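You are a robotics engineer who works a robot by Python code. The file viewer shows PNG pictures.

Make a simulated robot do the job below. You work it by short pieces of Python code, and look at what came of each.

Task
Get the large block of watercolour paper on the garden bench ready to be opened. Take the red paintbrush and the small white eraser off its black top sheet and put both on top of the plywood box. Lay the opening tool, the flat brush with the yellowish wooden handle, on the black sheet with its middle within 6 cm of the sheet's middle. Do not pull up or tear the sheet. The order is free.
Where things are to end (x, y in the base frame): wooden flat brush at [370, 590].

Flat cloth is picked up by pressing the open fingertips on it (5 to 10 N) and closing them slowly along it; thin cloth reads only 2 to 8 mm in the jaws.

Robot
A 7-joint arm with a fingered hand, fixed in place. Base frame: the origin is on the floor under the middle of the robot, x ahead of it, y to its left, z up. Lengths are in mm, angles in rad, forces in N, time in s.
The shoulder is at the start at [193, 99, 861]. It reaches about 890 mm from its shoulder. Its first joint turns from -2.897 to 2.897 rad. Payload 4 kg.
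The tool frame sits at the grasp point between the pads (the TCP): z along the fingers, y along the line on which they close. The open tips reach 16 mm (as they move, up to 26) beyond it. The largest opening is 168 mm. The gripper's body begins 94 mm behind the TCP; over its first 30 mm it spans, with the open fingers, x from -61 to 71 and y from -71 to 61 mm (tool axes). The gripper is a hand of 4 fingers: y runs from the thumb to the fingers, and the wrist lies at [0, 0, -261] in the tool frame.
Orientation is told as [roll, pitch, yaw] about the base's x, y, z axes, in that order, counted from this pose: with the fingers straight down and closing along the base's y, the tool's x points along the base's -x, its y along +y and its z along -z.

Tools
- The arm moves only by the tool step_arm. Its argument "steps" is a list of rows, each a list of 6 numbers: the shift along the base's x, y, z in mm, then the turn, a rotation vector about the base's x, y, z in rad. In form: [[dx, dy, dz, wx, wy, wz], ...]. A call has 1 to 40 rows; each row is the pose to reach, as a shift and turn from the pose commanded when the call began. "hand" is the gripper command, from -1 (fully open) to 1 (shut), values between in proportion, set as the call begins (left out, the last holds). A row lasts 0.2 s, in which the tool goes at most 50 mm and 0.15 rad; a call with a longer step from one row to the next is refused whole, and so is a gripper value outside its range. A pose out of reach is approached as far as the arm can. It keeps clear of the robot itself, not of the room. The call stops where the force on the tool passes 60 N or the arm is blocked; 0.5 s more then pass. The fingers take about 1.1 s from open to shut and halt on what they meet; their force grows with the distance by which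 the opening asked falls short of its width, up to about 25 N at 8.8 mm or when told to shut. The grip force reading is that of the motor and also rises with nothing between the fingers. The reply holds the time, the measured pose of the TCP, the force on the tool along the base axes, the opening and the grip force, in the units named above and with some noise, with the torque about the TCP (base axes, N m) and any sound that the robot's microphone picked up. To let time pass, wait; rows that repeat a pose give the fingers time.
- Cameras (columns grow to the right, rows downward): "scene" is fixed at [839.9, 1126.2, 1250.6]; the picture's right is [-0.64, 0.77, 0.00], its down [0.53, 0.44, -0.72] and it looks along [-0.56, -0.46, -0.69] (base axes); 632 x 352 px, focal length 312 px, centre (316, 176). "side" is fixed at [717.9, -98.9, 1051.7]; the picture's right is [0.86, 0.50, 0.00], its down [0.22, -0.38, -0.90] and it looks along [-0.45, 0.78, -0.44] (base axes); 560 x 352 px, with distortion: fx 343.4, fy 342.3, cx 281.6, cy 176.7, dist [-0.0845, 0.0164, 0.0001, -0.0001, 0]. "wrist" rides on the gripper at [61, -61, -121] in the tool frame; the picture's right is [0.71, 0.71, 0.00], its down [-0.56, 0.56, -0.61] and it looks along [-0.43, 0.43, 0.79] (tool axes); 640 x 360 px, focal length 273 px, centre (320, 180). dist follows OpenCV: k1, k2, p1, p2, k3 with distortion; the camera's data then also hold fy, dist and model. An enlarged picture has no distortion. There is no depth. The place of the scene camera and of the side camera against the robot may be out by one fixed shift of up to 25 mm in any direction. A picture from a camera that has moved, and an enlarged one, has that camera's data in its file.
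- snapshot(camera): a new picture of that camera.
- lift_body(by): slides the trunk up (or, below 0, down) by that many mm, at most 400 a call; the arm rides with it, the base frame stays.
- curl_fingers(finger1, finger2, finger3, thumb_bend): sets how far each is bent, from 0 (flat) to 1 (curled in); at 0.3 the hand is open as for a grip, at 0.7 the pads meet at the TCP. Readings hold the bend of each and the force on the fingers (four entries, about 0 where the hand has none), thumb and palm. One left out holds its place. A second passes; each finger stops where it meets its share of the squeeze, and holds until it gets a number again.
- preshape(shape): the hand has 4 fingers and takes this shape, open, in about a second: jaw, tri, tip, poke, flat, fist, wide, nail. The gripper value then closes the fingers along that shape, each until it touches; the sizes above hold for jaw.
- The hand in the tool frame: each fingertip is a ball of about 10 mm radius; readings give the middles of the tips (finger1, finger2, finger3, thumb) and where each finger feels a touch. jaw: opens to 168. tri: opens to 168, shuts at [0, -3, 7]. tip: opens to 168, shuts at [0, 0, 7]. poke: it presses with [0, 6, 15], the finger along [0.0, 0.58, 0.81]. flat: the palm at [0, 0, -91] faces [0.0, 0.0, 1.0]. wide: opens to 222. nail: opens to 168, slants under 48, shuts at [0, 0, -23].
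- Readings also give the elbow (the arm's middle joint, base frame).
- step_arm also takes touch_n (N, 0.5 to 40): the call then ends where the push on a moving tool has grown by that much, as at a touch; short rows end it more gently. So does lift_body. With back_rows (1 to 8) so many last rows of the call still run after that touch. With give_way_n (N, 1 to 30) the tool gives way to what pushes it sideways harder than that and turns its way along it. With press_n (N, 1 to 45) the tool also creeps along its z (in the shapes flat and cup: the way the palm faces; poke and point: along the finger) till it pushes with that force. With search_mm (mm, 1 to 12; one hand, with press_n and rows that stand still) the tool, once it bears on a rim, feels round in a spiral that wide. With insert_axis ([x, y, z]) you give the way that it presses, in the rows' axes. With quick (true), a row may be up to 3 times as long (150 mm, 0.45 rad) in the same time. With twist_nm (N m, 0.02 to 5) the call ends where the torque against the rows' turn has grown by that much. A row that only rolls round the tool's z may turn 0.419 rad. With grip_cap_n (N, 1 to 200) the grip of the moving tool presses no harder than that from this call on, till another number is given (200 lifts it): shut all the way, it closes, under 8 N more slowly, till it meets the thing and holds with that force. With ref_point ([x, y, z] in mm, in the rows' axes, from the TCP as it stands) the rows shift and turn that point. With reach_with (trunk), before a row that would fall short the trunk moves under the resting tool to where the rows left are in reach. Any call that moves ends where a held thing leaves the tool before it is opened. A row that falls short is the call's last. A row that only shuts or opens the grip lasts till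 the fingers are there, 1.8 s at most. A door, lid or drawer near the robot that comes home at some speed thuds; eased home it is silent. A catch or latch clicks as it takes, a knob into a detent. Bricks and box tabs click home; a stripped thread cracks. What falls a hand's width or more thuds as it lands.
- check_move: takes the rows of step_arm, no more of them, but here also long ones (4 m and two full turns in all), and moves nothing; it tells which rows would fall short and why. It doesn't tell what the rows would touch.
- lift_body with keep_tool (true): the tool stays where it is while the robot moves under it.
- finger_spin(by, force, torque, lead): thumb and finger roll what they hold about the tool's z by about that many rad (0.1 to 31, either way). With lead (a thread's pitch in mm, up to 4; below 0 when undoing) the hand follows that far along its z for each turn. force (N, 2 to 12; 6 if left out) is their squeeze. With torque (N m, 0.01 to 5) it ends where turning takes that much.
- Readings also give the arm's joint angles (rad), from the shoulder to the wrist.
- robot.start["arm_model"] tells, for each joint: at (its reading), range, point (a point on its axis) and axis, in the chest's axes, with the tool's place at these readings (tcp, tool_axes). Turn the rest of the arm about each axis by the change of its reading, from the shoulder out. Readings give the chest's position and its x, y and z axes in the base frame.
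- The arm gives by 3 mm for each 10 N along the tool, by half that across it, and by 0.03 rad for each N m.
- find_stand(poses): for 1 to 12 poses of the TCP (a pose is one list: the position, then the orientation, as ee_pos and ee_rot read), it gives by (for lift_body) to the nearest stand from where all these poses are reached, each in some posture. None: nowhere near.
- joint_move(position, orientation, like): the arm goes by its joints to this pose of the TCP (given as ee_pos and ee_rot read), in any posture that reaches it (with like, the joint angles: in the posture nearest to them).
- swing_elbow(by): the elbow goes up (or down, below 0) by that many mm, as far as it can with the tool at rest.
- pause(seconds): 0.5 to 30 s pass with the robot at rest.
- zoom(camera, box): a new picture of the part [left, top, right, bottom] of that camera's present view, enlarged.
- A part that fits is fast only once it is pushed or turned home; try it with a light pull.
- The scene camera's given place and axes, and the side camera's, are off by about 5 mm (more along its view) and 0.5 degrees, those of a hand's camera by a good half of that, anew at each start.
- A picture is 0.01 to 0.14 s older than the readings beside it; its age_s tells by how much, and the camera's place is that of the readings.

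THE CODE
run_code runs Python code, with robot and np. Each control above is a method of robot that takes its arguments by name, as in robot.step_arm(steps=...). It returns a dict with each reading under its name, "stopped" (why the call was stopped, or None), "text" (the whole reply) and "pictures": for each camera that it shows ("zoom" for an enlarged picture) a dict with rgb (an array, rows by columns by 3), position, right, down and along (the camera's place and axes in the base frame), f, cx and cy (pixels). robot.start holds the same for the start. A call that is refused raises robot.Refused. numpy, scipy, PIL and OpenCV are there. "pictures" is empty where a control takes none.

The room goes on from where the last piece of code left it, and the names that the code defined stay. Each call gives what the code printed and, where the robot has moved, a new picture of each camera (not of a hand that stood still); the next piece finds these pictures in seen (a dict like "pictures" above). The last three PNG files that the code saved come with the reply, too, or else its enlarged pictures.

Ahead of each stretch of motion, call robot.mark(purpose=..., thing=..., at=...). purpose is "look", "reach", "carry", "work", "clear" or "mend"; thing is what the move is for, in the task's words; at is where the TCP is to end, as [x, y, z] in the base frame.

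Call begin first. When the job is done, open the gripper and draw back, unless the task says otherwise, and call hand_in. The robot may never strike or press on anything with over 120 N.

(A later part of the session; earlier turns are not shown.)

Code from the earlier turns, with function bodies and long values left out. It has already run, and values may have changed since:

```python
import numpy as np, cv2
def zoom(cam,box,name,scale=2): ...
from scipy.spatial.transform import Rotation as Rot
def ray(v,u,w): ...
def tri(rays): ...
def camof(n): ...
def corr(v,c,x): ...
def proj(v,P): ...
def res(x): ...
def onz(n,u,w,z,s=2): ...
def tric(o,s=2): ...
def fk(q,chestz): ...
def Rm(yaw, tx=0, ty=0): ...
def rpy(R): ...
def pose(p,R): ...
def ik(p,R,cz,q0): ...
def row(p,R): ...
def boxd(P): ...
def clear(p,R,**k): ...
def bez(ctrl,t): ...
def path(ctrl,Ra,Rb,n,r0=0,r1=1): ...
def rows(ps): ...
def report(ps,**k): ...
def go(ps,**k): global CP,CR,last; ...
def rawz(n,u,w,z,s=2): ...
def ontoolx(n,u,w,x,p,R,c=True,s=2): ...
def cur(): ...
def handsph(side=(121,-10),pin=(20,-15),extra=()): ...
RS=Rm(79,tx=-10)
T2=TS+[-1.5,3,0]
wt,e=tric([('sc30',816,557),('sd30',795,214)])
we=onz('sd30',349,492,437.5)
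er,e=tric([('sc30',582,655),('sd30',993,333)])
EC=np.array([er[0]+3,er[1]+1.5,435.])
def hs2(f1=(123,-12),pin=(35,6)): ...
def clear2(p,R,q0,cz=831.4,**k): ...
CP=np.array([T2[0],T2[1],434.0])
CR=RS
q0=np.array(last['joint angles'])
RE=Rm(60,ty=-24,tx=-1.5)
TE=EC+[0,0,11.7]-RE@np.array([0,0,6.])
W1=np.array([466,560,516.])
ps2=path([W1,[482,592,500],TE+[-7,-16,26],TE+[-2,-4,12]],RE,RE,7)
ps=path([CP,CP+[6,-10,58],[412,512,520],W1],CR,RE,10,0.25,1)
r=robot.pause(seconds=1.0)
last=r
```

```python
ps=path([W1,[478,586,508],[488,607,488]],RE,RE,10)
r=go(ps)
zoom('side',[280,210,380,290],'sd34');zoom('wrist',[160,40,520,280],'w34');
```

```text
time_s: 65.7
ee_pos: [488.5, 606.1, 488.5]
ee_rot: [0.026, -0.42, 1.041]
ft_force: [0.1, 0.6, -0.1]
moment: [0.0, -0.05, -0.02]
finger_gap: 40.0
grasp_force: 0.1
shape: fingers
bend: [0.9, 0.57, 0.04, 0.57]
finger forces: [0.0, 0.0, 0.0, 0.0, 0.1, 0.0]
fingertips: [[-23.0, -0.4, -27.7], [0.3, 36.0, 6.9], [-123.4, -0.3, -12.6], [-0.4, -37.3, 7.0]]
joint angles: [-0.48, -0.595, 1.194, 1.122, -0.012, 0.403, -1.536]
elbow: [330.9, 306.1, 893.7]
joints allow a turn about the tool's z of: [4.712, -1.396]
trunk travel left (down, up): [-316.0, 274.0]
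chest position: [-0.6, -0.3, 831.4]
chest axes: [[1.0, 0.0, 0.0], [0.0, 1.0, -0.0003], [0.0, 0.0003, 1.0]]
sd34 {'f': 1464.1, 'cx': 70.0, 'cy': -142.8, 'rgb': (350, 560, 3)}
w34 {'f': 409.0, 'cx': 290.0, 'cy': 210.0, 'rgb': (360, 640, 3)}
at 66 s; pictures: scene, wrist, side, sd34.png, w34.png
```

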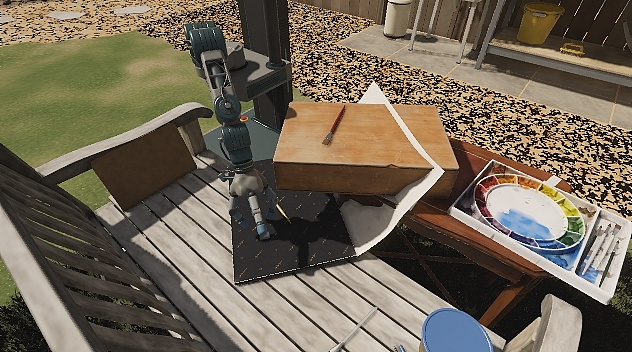

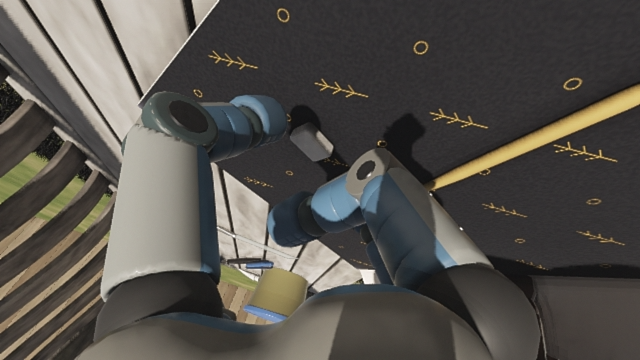

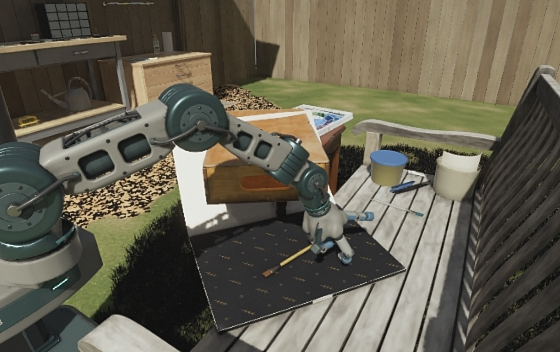

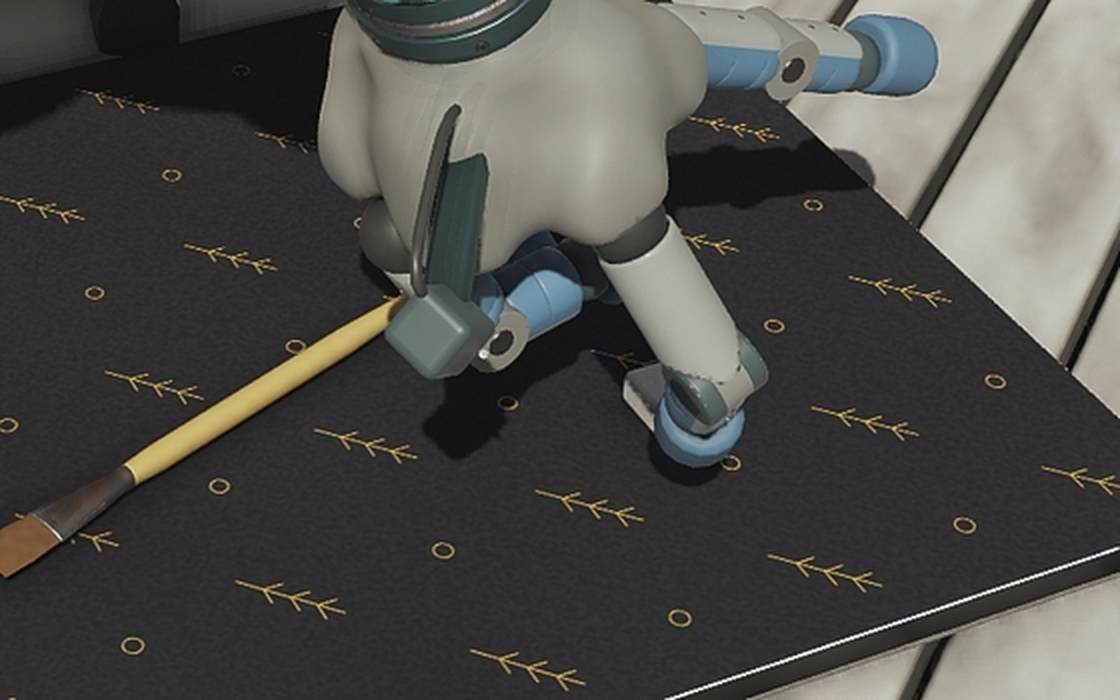

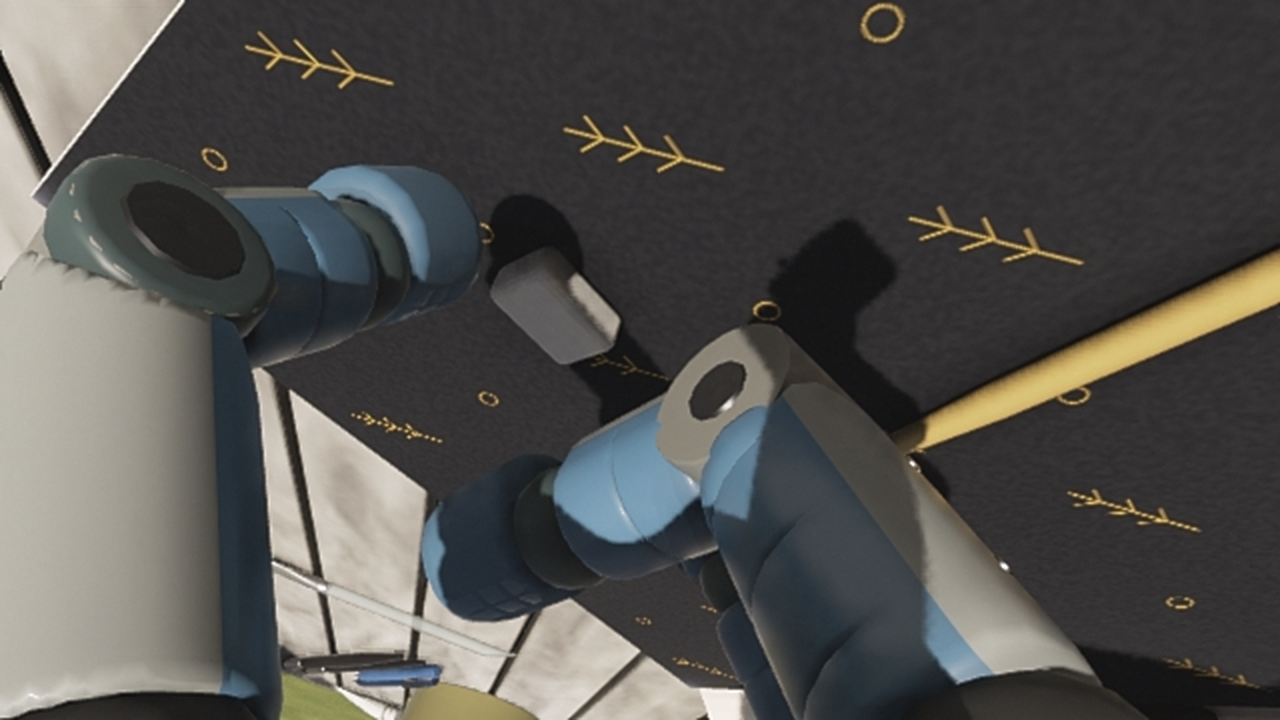

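```python
ew=rawz('w34',556,306,440.2);print(ew.round(1),EC,'TCP off',(np.array(last['ee_pos'])-CP).round(1))
EC2=np.r_[0.7*ew[:2]+0.3*EC[:2],434.5]
TE=EC2+[0,0,11.7]-RE@np.array([0,0,7.]);print(TE)
ps=path([CP,TE+[-5,-12,22],TE+[0,0,9]],RE,RE,5)
r=go(ps)
r=go([(TE+[0,0,z],RE) for z in(6,3.5,1.5,0,-1.5,-3,-4.5)],touch_n=2.5)
zoom('side',[300,220,390,290],'sd35');zoom('wrist',[200,70,460,240],'w35');zoom('scene',[220,150,320,260],'sc35');
```

```text
[498.2 648.5 440.2] [502.9344198 641.1778292 435.       ] TCP off [ 0.5 -0.9  0.5]
[498.32309234 643.72552179 452.59262686]
time_s: 67.2
ee_pos: [499.4, 641.8, 463.9]
ee_rot: [0.026, -0.42, 1.041]
ft_force: [-1.0, 0.6, 0.1]
moment: [0.01, -0.01, 0.0]
finger_gap: 56.9
grasp_force: 0.0
shape: fingers
bend: [0.99, 0.57, 0.04, 0.57]
finger forces: [0.1, 0.0, 0.0, 0.1, 0.0, 0.1]
fingertips: [[-23.7, -1.1, -50.3], [0.3, 36.0, 6.9], [-123.4, -0.3, -12.6], [-0.4, -37.3, 7.0]]
joint angles: [-0.634, -0.412, 1.398, 0.805, -0.028, 0.518, -1.553]
elbow: [326.8, 325.9, 840.6]
joints allow a turn about the tool's z of: [4.538, -1.396]
trunk travel left (down, up): [-316.0, 274.0]
chest position: [-0.6, -0.3, 831.4]
chest axes: [[1.0, 0.0, 0.0], [0.0, 1.0, -0.0002], [0.0, 0.0002, 1.0]]
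time_s: 69.2
ee_pos: [498.2, 642.4, 454.4]
ee_rot: [0.026, -0.42, 1.041]
ft_force: [-0.5, 0.4, 0.0]
moment: [0.0, -0.02, -0.01]
finger_gap: 58.7
grasp_force: 0.0
shape: fingers
bend: [1.0, 0.57, 0.04, 0.57]
finger forces: [0.0, 0.2, 0.1, 0.0, 0.5, 0.1]
fingertips: [[-23.8, 0.1, -51.3], [-0.1, 37.0, 7.3], [-123.4, -0.3, -12.6], [-0.4, -37.3, 7.0]]
touch: [-, -, -, [5.7, -38.7, 17.8]]
joint angles: [-0.646, -0.398, 1.429, 0.782, -0.028, 0.51, -1.555]
elbow: [326.9, 328.1, 832.2]
joints allow a turn about the tool's z of: [4.538, -1.396]
trunk travel left (down, up): [-316.0, 274.0]
chest position: [-0.6, -0.3, 831.3]
chest axes: [[1.0, 0.0, 0.0], [0.0, 1.0, -0.0002], [0.0, 0.0002, 1.0]]
stopped in row 7: the force on the tool changed by as much as was asked; the commanded pose now lies on the row's line, as far along as the tool got
sd35 {'f': 1663.7, 'cx': -32.1, 'cy': -210.7, 'rgb': (350, 560, 3)}
w35 {'f': 577.4, 'cx': 298.8, 'cy': 232.9, 'rgb': (360, 640, 3)}
sc35 {'f': 998.0, 'cx': 463.2, 'cy': 83.2, 'rgb': (352, 632, 3)}
at 69 s; pictures: scene, wrist, side, sd35.png, w35.png, sc35.png
```

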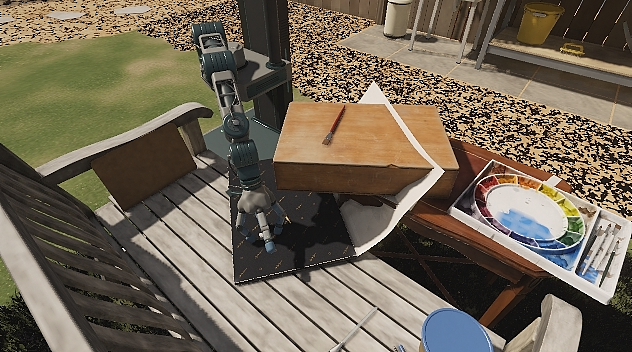

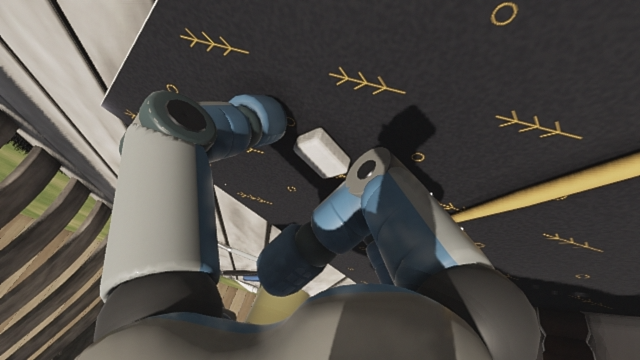

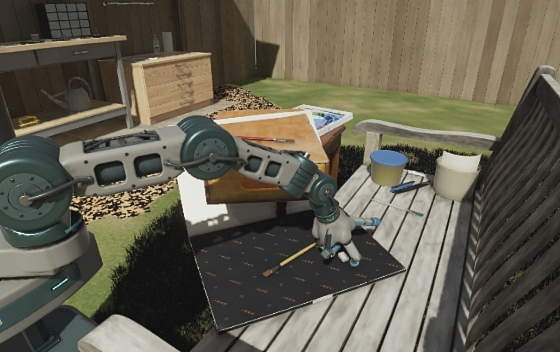

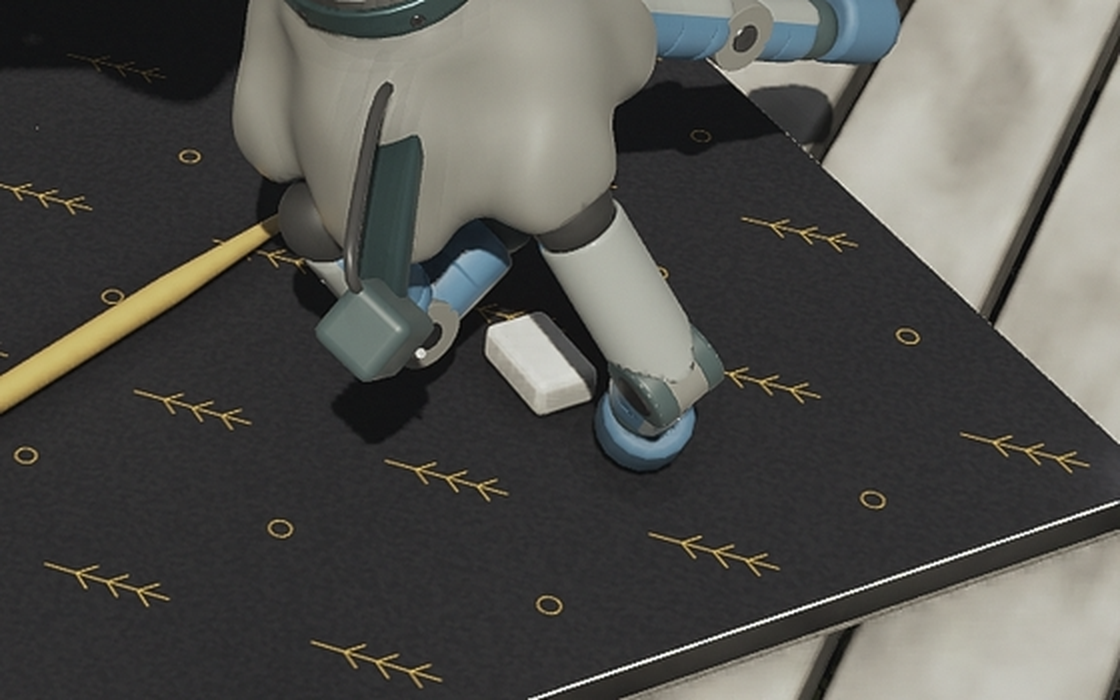

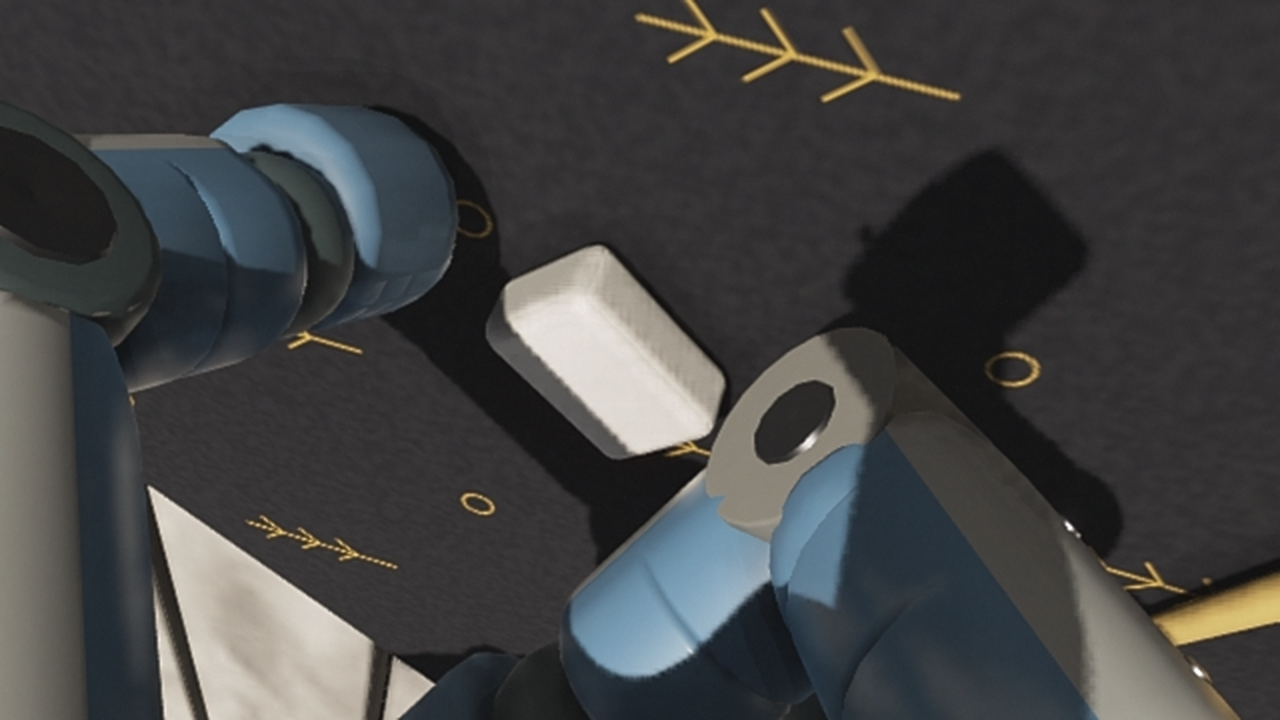

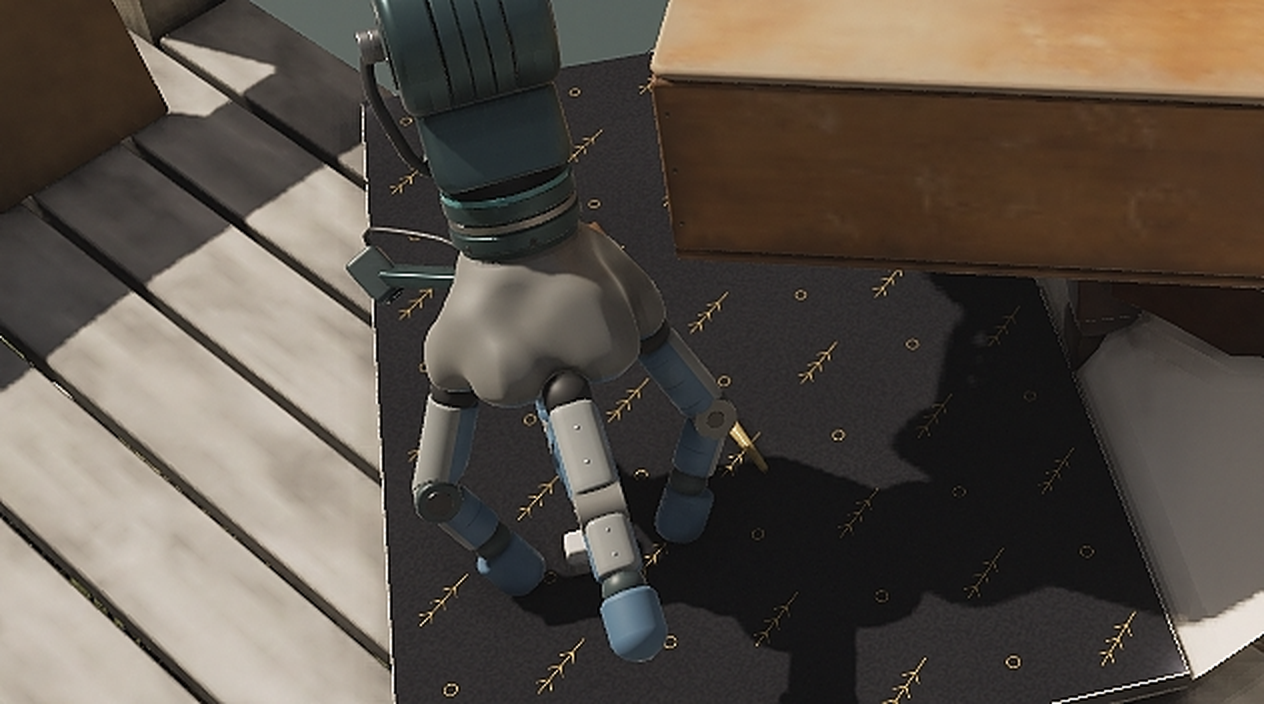

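```python
p,R=cur()
top=rawz('w35',600,375,446.2);ctr=rawz('w35',606,352,440.5);tipmid=p+R@np.array([0,0,7.])
xh=np.r_[R[:2,0]/np.linalg.norm(R[:2,0]),0];yh=np.r_[R[:2,1]/np.linalg.norm(R[:2,1]),0]
for q in(top,ctr):print(q.round(1),'dx',round((q-tipmid)@xh,1),'dy',round((q-tipmid)@yh,1))
print(tipmid.round(1))
# fixed cameras: thumb tip against the eraser
print(tric([('sd35',643,432),('sc35',517,567)]),(p+R@np.array([-0.4,-37.3,7])).round(1))
```

```text
[500.1 645.5 446.2] dx -0.8 dy -0.2
[500.4 647.8 440.5] dx -2.9 dy 0.7
[499.5 645.  448. ]
(array([535.38844078, 621.99849685, 445.28182029]), [1.1, 1.1]) [532.  626.8 447.3]
at 69 s; pictures: none, as the robot has not moved
```

```python
rv=Rot.from_matrix(Rm(60,ty=-24,tx=-0.3)@RE.T).as_rotvec()
st=[[0.6,1.0,-1.2]+[float(a) for a in rv]]
r=robot.step_arm(steps=st,grip_cap_n=7);print(r['ee_pos'],r['ft_force'],r['finger forces'])
r=robot.curl_fingers(finger2=0.72,thumb_bend=0.72);print(r['text']);last=r
zoom('wrist',[200,70,460,240],'w36');zoom('side',[310,230,380,280],'sd36');
```

```text
[498.2, 642.9, 454.5] [-0.9, -0.5, 4.1] [0.0, 4.3, 0.0, 0.0, 0.1, 0.0]
time_s: 71.1
ee_pos: [502.6, 641.6, 456.2]
ee_rot: [-0.005, -0.427, 1.05]
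ft_force: [1.6, -1.8, 5.0]
mean force: [0.1, -1.42, 4.71]
moment: [-0.11, -0.18, -0.08]
finger_gap: 57.3
grasp_force: 3.2
shape: fingers
bend: [1.0, 0.58, 0.04, 0.63]
finger forces: [0.0, 0.0, 0.0, 0.0, 6.1, 0.0]
fingertips: [[-23.8, 0.1, -51.3], [0.1, 35.9, 5.6], [-123.4, -0.3, -12.6], [-0.4, -28.4, 10.1]]
touch: [-, -, -, [6.4, -30.9, 21.1]]
joint angles: [-0.651, -0.405, 1.424, 0.785, 0.009, 0.504, -1.569]
elbow: [323.7, 330.2, 834.7]
trunk travel left (down, up): [-316.0, 274.0]
chest position: [-0.8, -0.7, 831.4]
chest axes: [[1.0, -0.0005, 0.0003], [0.0005, 1.0, 0.0003], [-0.0003, -0.0003, 1.0]]
w36 {'f': 577.4, 'cx': 298.8, 'cy': 232.9, 'rgb': (360, 640, 3)}
sd36 {'f': 2329.7, 'cx': -155.5, 'cy': -363.7, 'rgb': (350, 560, 3)}
at 71 s; pictures: scene, wrist, side, w36.png, sd36.png
```

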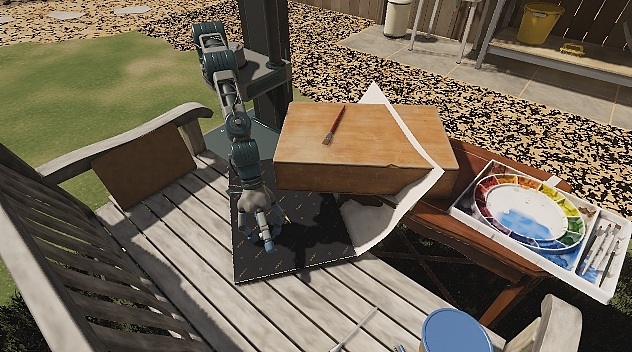

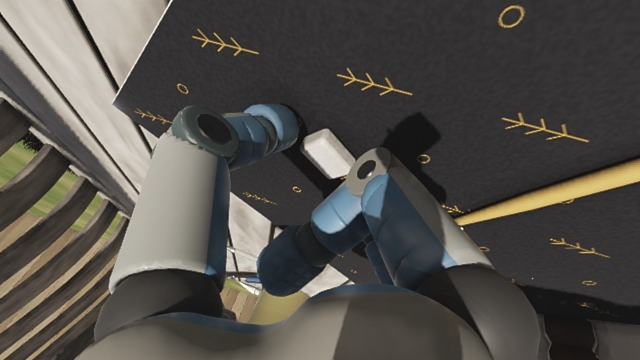

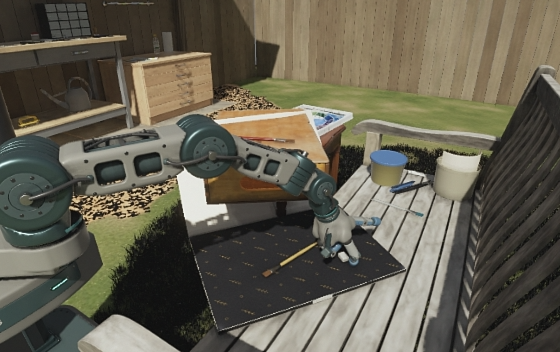

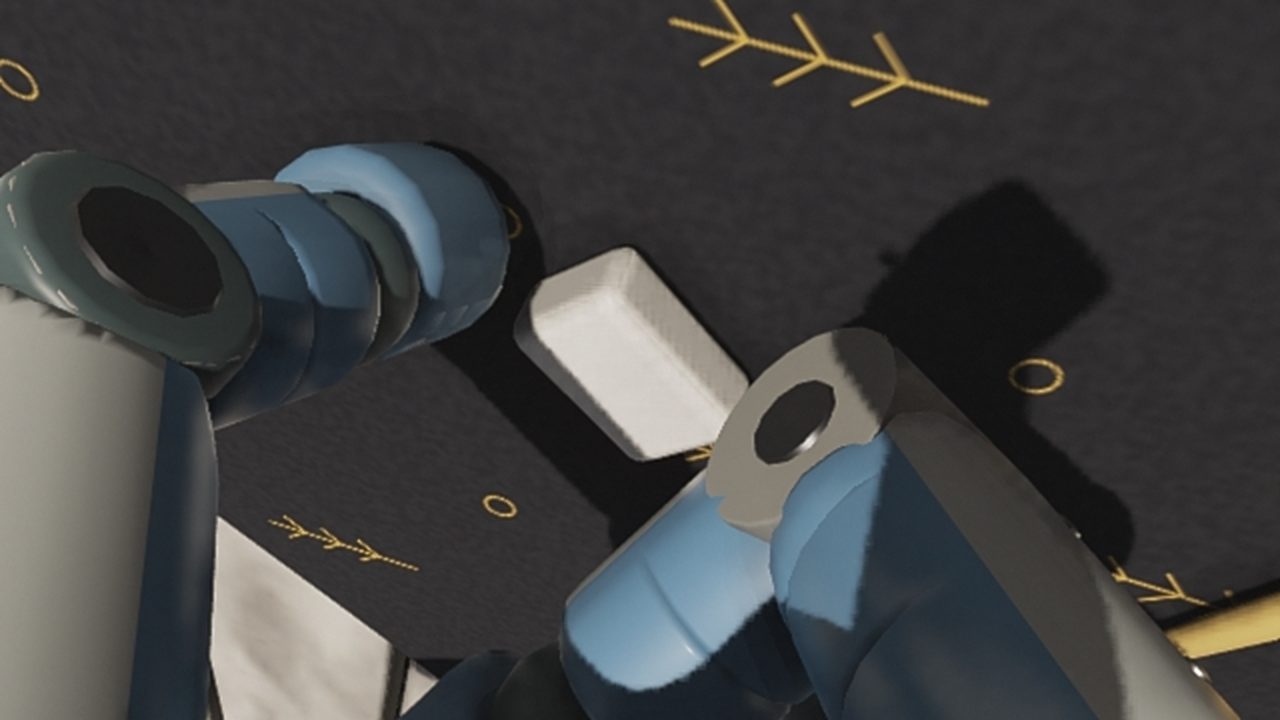

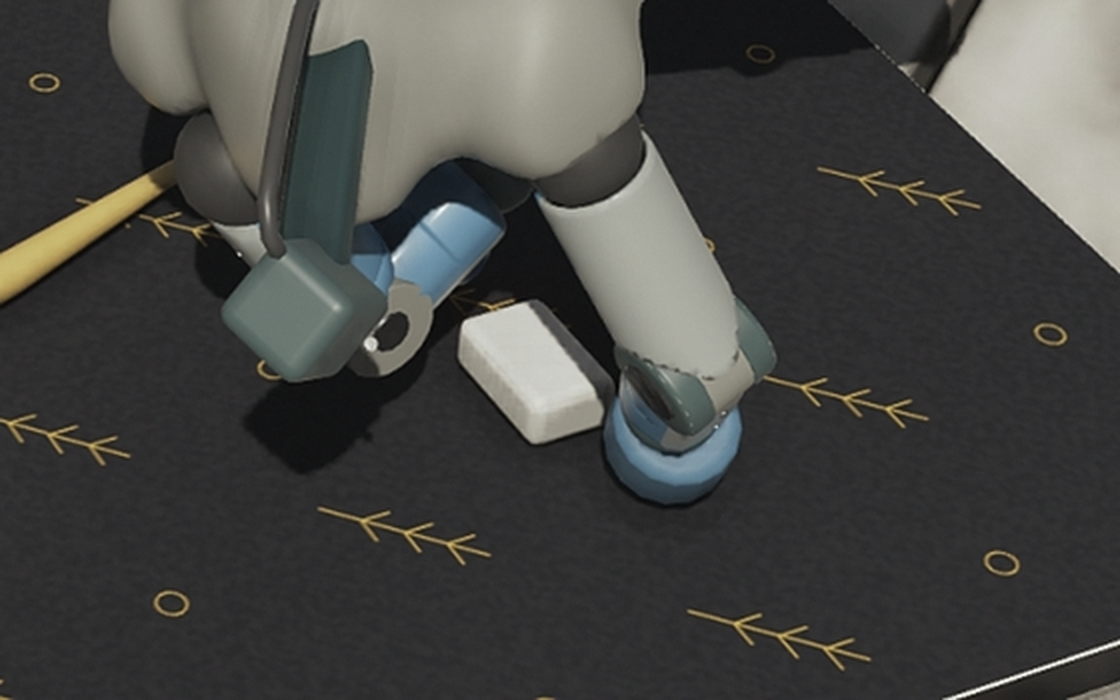

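```python
robot.mark(purpose='mend',thing='white eraser',at=[499,644,455])
r=robot.step_arm(steps=[[0,0,2.0,0,0,0]]*2);print(r['text']);last=r
```

```text
time_s: 72.1
ee_pos: [502.2, 643.3, 456.3]
ee_rot: [-0.003, -0.428, 1.051]
ft_force: [1.3, -1.0, 4.6]
moment: [-0.09, -0.14, -0.02]
finger_gap: 57.9
grasp_force: 2.6
shape: fingers
bend: [1.0, 0.58, 0.04, 0.66]
finger forces: [0.0, 0.0, 0.0, 0.0, 4.4, 0.0]
fingertips: [[-23.8, 0.1, -51.3], [0.1, 35.9, 5.6], [-123.4, -0.3, -12.6], [-0.4, -26.1, 11.4]]
touch: [-, -, -, [6.4, -28.6, 21.6]]
joint angles: [-0.649, -0.408, 1.421, 0.791, 0.007, 0.504, -1.567]
elbow: [321.0, 328.6, 835.2]
joints allow a turn about the tool's z of: [4.712, -1.396]
trunk travel left (down, up): [-316.0, 274.0]
chest position: [-0.7, -0.6, 831.3]
chest axes: [[1.0, 0.0002, 0.0002], [-0.0002, 1.0, 0.0001], [-0.0002, -0.0001, 1.0]]
at 72 s; pictures: scene, wrist, side
```

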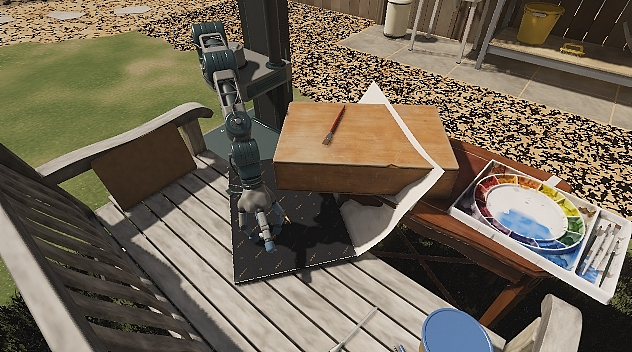

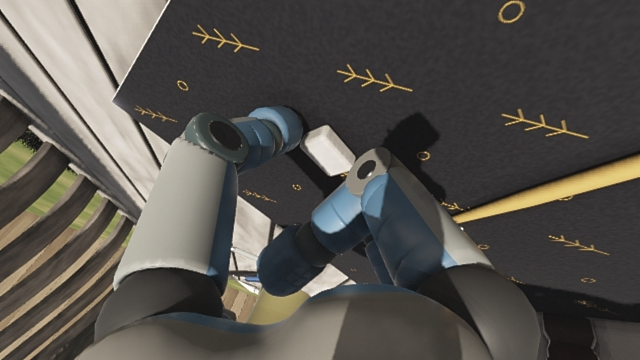

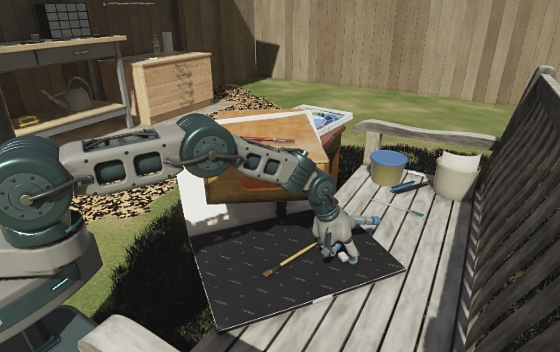

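```python
r=robot.curl_fingers(thumb_bend=0.59);print(r['text']);last=r
p,R=cur()
for t in (r['fingertips'][1],r['fingertips'][3]):print((p+R@np.array(t)).round(1))
```

```text
time_s: 73.4
ee_pos: [498.1, 643.6, 455.5]
ee_rot: [0.0, -0.426, 1.051]
ft_force: [-0.9, 0.4, 3.5]
mean force: [-0.09, 0.18, 3.04]
moment: [-0.06, -0.13, 0.03]
finger_gap: 62.4
grasp_force: 2.1
shape: fingers
bend: [1.0, 0.58, 0.04, 0.59]
finger forces: [0.1, 0.1, 0.0, 0.0, 3.1, 0.0]
fingertips: [[-23.8, 0.1, -51.3], [0.1, 35.9, 5.6], [-123.4, -0.3, -12.6], [0.2, -38.9, 10.0]]
touch: [-, -, -, [6.2, -41.6, 21.6]]
joint angles: [-0.653, -0.405, 1.424, 0.784, 0.002, 0.508, -1.566]
elbow: [322.6, 332.0, 833.0]
trunk travel left (down, up): [-316.0, 274.0]
chest position: [-0.8, -0.4, 831.4]
chest axes: [[1.0, 0.0002, 0.0002], [-0.0002, 1.0, 0.0], [-0.0002, 0.0, 1.0]]
[468.  663.4 450.4]
[533.8 627.7 446.3]
at 73 s; pictures: scene, wrist, side
```

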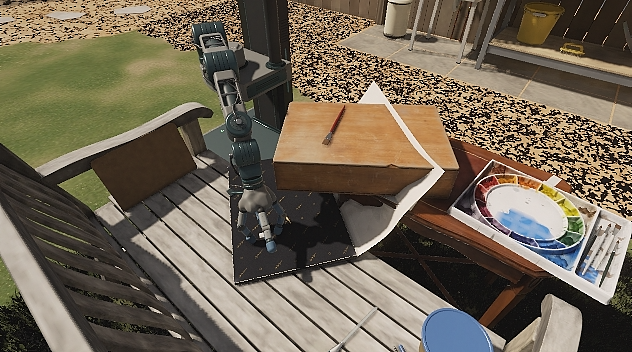

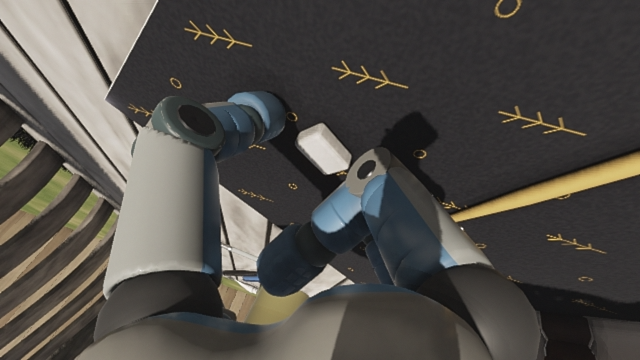

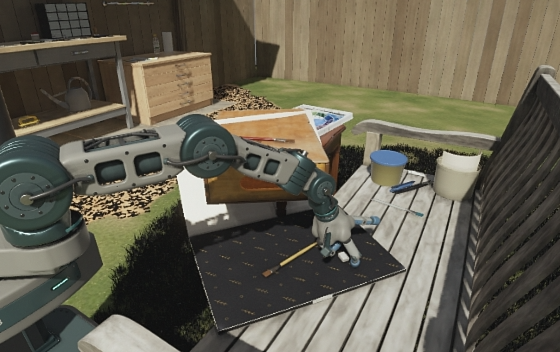

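```python
r=robot.step_arm(steps=[[0,0,3,0,0,0],[0,0,6,0,0,0]]);print(r['ee_pos'],r['finger forces'],r['fingertips'])
r=robot.curl_fingers(finger2=0.62,thumb_bend=0.62);print(r['text']);last=r
p,R=cur()
for t in (r['fingertips'][1],r['fingertips'][3]):print((p+R@np.array(t)).round(1))
zoom('wrist',[200,70,460,240],'w37');
```

```text
[500.0, 644.1, 458.1] [0.0, 0.1, 0.0, 0.0, 0.0, 0.0] [[-23.8, 0.1, -51.3], [0.1, 35.9, 5.6], [-123.4, -0.3, -12.6], [-0.1, -37.9, 9.5]]
time_s: 75.7
ee_pos: [499.7, 644.4, 458.1]
ee_rot: [0.004, -0.426, 1.05]
ft_force: [0.1, -1.1, 0.6]
mean force: [0.0, -0.11, 0.01]
moment: [0.04, 0.02, -0.01]
finger_gap: 53.6
grasp_force: 0.0
shape: fingers
bend: [1.0, 0.6, 0.04, 0.62]
finger forces: [0.1, 0.0, 0.1, 0.1, 0.0, 0.0]
fingertips: [[-23.8, 0.1, -51.3], [-0.8, 29.8, 7.2], [-123.4, -0.3, -12.6], [-0.1, -26.1, 6.8]]
joint angles: [-0.651, -0.405, 1.414, 0.787, -0.002, 0.517, -1.566]
elbow: [321.5, 331.0, 837.3]
trunk travel left (down, up): [-316.0, 274.0]
chest position: [-0.6, -0.3, 831.4]
chest axes: [[1.0, 0.0001, 0.0], [-0.0001, 1.0, -0.0003], [0.0, 0.0003, 1.0]]
[475.6 662.4 452. ]
[523.8 634.  451.9]
w37 {'f': 577.4, 'cx': 298.8, 'cy': 232.9, 'rgb': (360, 640, 3)}
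at 76 s; pictures: scene, wrist, side, w37.png
```

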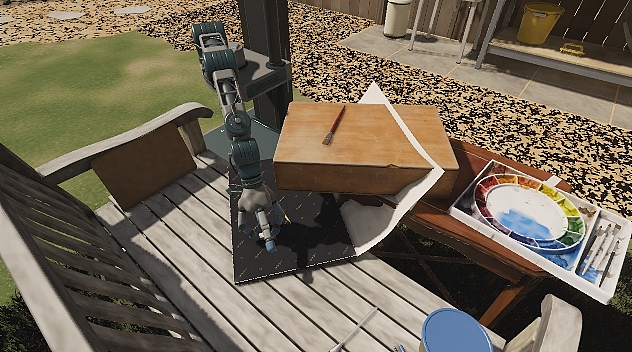

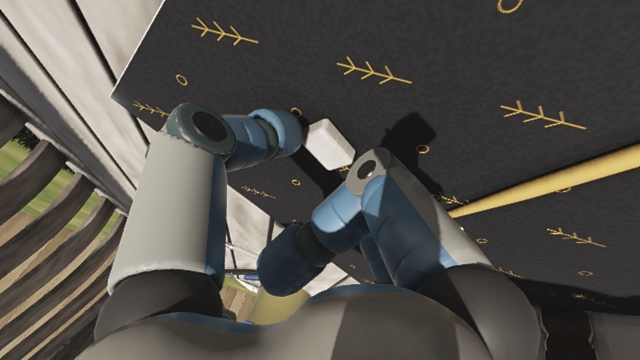

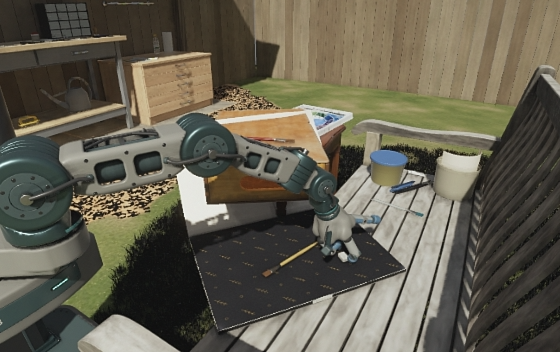

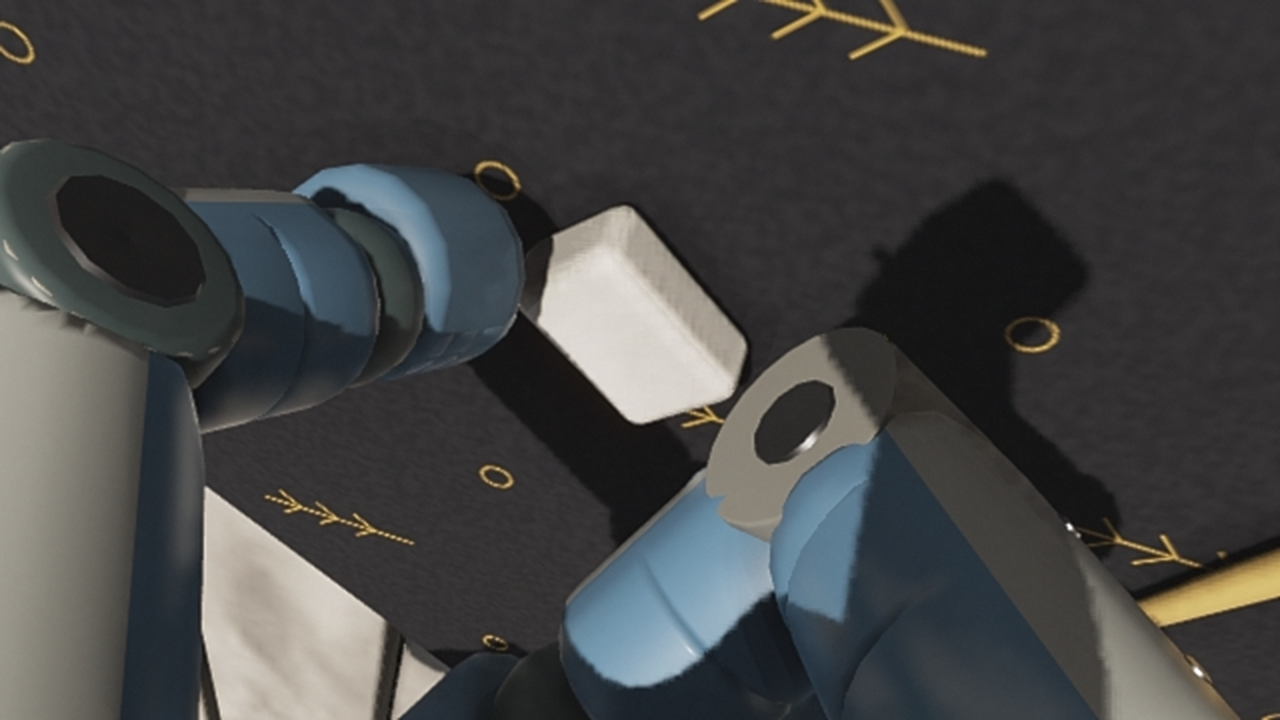

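```python
robot.mark(purpose='reach',thing='white eraser',at=[499,644,454])
r=robot.step_arm(steps=[[0,-0.5,z,0,0,0] for z in(-1.5,-3,-4,-5,-6,-7)],touch_n=1.5);print(r['text']);last=r
p,R=cur()
for t in (r['fingertips'][1],r['fingertips'][3]):print((p+R@np.array(t)).round(1))
```

```text
time_s: 77.6
ee_pos: [499.4, 643.0, 453.9]
ee_rot: [0.004, -0.426, 1.05]
ft_force: [-0.7, -0.1, 0.9]
moment: [0.05, -0.01, 0.03]
finger_gap: 53.7
grasp_force: 0.5
shape: fingers
bend: [1.0, 0.62, 0.04, 0.62]
finger forces: [0.0, 0.8, 0.0, 0.0, 0.1, 0.1]
fingertips: [[-23.8, 0.1, -51.3], [0.7, 26.0, 7.8], [-123.4, -0.3, -12.6], [-0.1, -26.1, 6.8]]
touch: [-, [6.3, 26.8, 17.8], -, -]
joint angles: [-0.651, -0.401, 1.428, 0.784, -0.003, 0.508, -1.566]
elbow: [321.7, 331.5, 832.0]
joints allow a turn about the tool's z of: [4.712, -1.396]
trunk travel left (down, up): [-316.0, 274.0]
chest position: [-0.6, -0.3, 831.4]
chest axes: [[1.0, 0.0, 0.0], [0.0, 1.0, -0.0002], [0.0, 0.0002, 1.0]]
stopped in row 6: the force on the tool changed by as much as was asked; the commanded pose now lies on the row's line, as far along as the tool got
[478.1 658.2 446.6]
[523.5 632.6 447.7]
at 78 s; pictures: scene, wrist, side
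```

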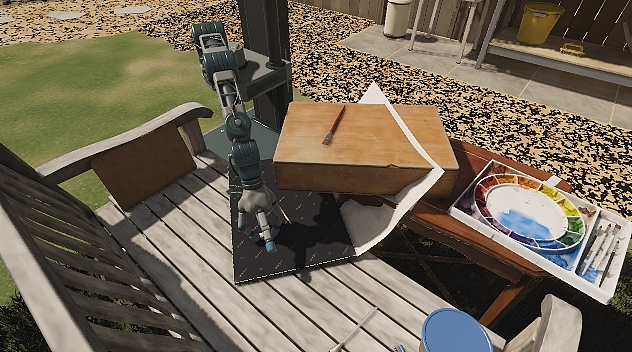

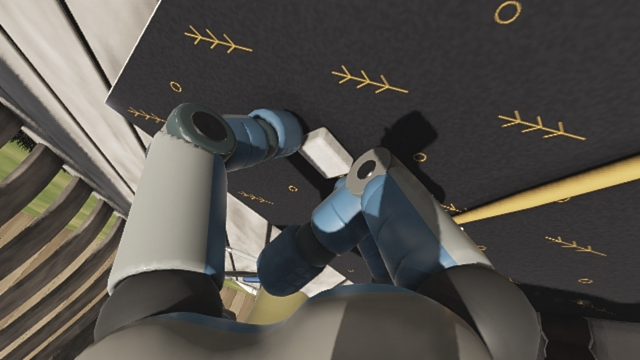

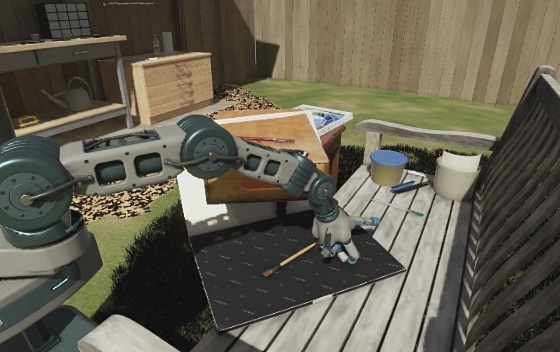

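```python
r=robot.curl_fingers(finger2=0.70,thumb_bend=0.70);print(r['text']);last=r
zoom('wrist',[220,80,420,220],'w38');
```

```text
time_s: 78.9
ee_pos: [500.2, 642.5, 455.1]
ee_rot: [0.0, -0.425, 1.05]
ft_force: [1.0, -1.8, 4.2]
mean force: [-0.12, -0.51, 2.65]
moment: [-0.11, -0.13, -0.06]
finger_gap: 54.6
grasp_force: 4.0
shape: fingers
bend: [1.0, 0.62, 0.04, 0.68]
finger forces: [0.1, 1.7, 0.0, 0.0, 6.0, 0.0]
fingertips: [[-23.8, 0.1, -51.3], [-0.2, 25.8, 8.0], [-123.4, -0.3, -12.6], [-0.4, -19.7, 9.9]]
touch: [-, [1.1, 17.9, 8.5], -, [4.0, -17.4, 16.8]]
joint angles: [-0.649, -0.405, 1.422, 0.787, 0.003, 0.508, -1.567]
elbow: [323.1, 333.3, 835.6]
trunk travel left (down, up): [-316.0, 274.0]
chest position: [-0.8, -0.6, 831.4]
chest axes: [[1.0, -0.0003, 0.0002], [0.0003, 1.0, 0.0002], [-0.0002, -0.0002, 1.0]]
w38 {'f': 701.1, 'cx': 320.0, 'cy': 257.1, 'rgb': (360, 640, 3)}
at 79 s; pictures: scene, wrist, side, w38.png
```

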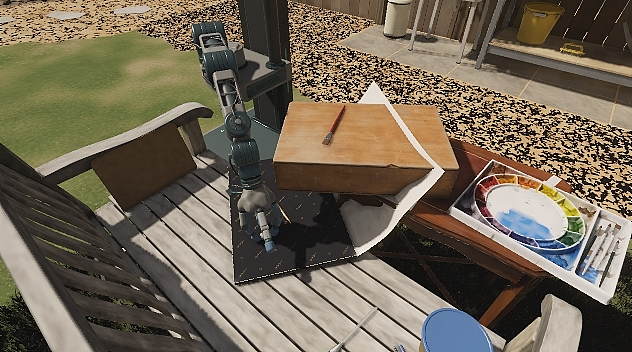

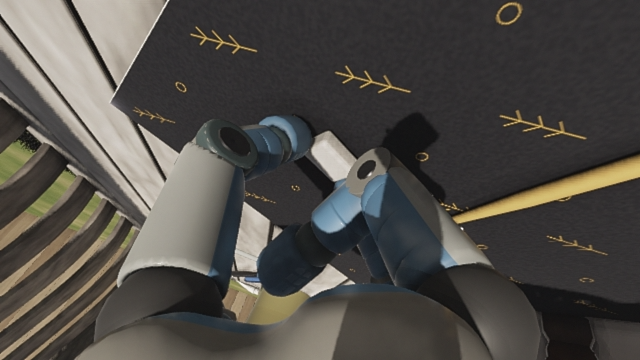

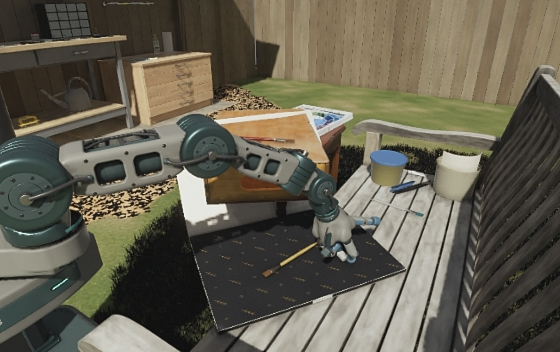

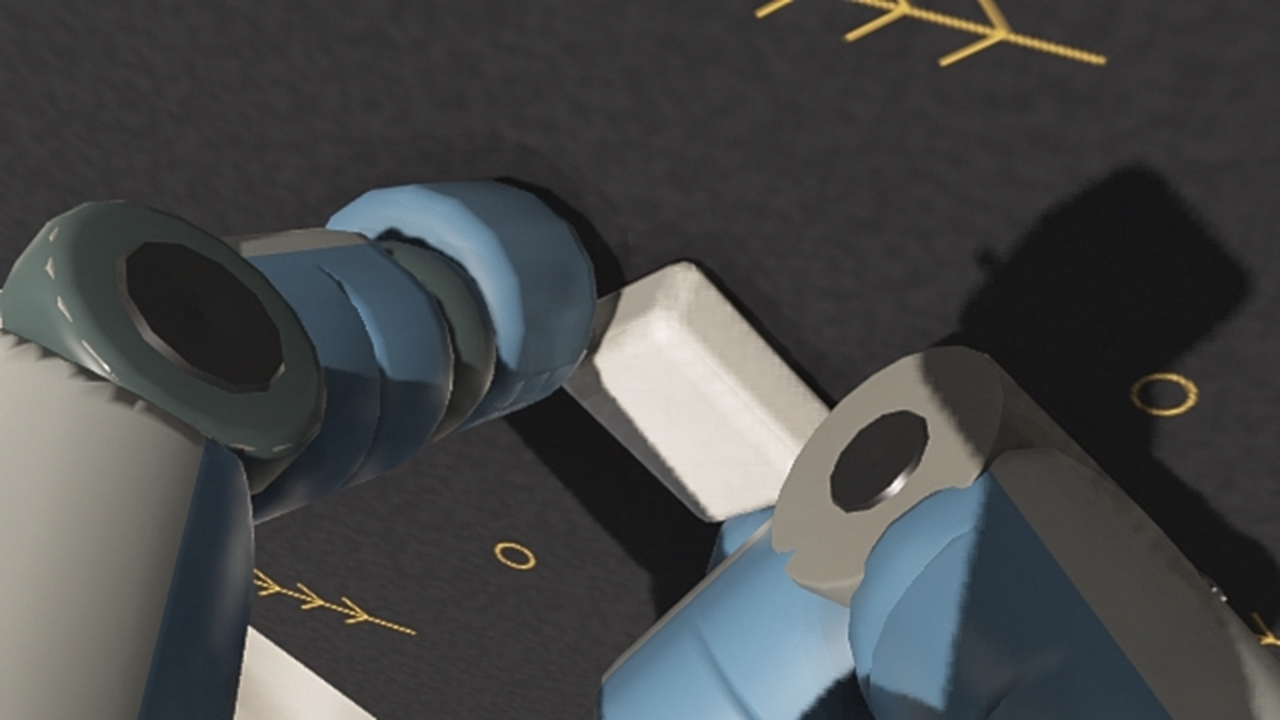

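```python
robot.mark(purpose='carry',thing='white eraser',at=[290,630,731])
r=robot.step_arm(steps=[[0,0,2,0,0,0],[0,0,5,0,0,0],[0,-2,10,0,0,0],[-1,-6,16,0,0,0],[-2,-11,22,0,0,0]]);print(r['text']);last=r
zoom('wrist',[220,80,420,220],'w39');zoom('side',[300,220,380,280],'sd39');
```

```text
time_s: 80.5
ee_pos: [495.8, 631.5, 475.4]
ee_rot: [0.003, -0.422, 1.05]
ft_force: [0.5, 0.4, 0.2]
moment: [0.0, 0.0, -0.02]
finger_gap: 50.8
grasp_force: 5.1
shape: fingers
bend: [1.0, 0.59, 0.04, 0.7]
finger forces: [0.0, 5.1, 0.0, 0.0, 5.1, 0.0]
fingertips: [[-23.8, 0.1, -51.3], [0.3, 31.4, 9.0], [-123.4, -0.3, -12.6], [0.3, -11.8, 8.2]]
touch: [-, [1.1, 25.0, 9.5], -, [0.5, -5.7, 8.3]]
joint angles: [-0.581, -0.487, 1.312, 0.93, 0.005, 0.475, -1.557]
elbow: [326.7, 320.9, 863.2]
joints allow a turn about the tool's z of: [4.712, -1.396]
trunk travel left (down, up): [-316.0, 274.0]
chest position: [-0.6, -0.3, 831.4]
chest axes: [[1.0, 0.0001, 0.0], [-0.0001, 1.0, -0.0002], [0.0, 0.0002, 1.0]]
w39 {'f': 701.1, 'cx': 320.0, 'cy': 257.1, 'rgb': (360, 640, 3)}
sd39 {'f': 1948.1, 'cx': -55.8, 'cy': -246.8, 'rgb': (350, 560, 3)}
at 80 s; pictures: scene, wrist, side, w39.png, sd39.png
```

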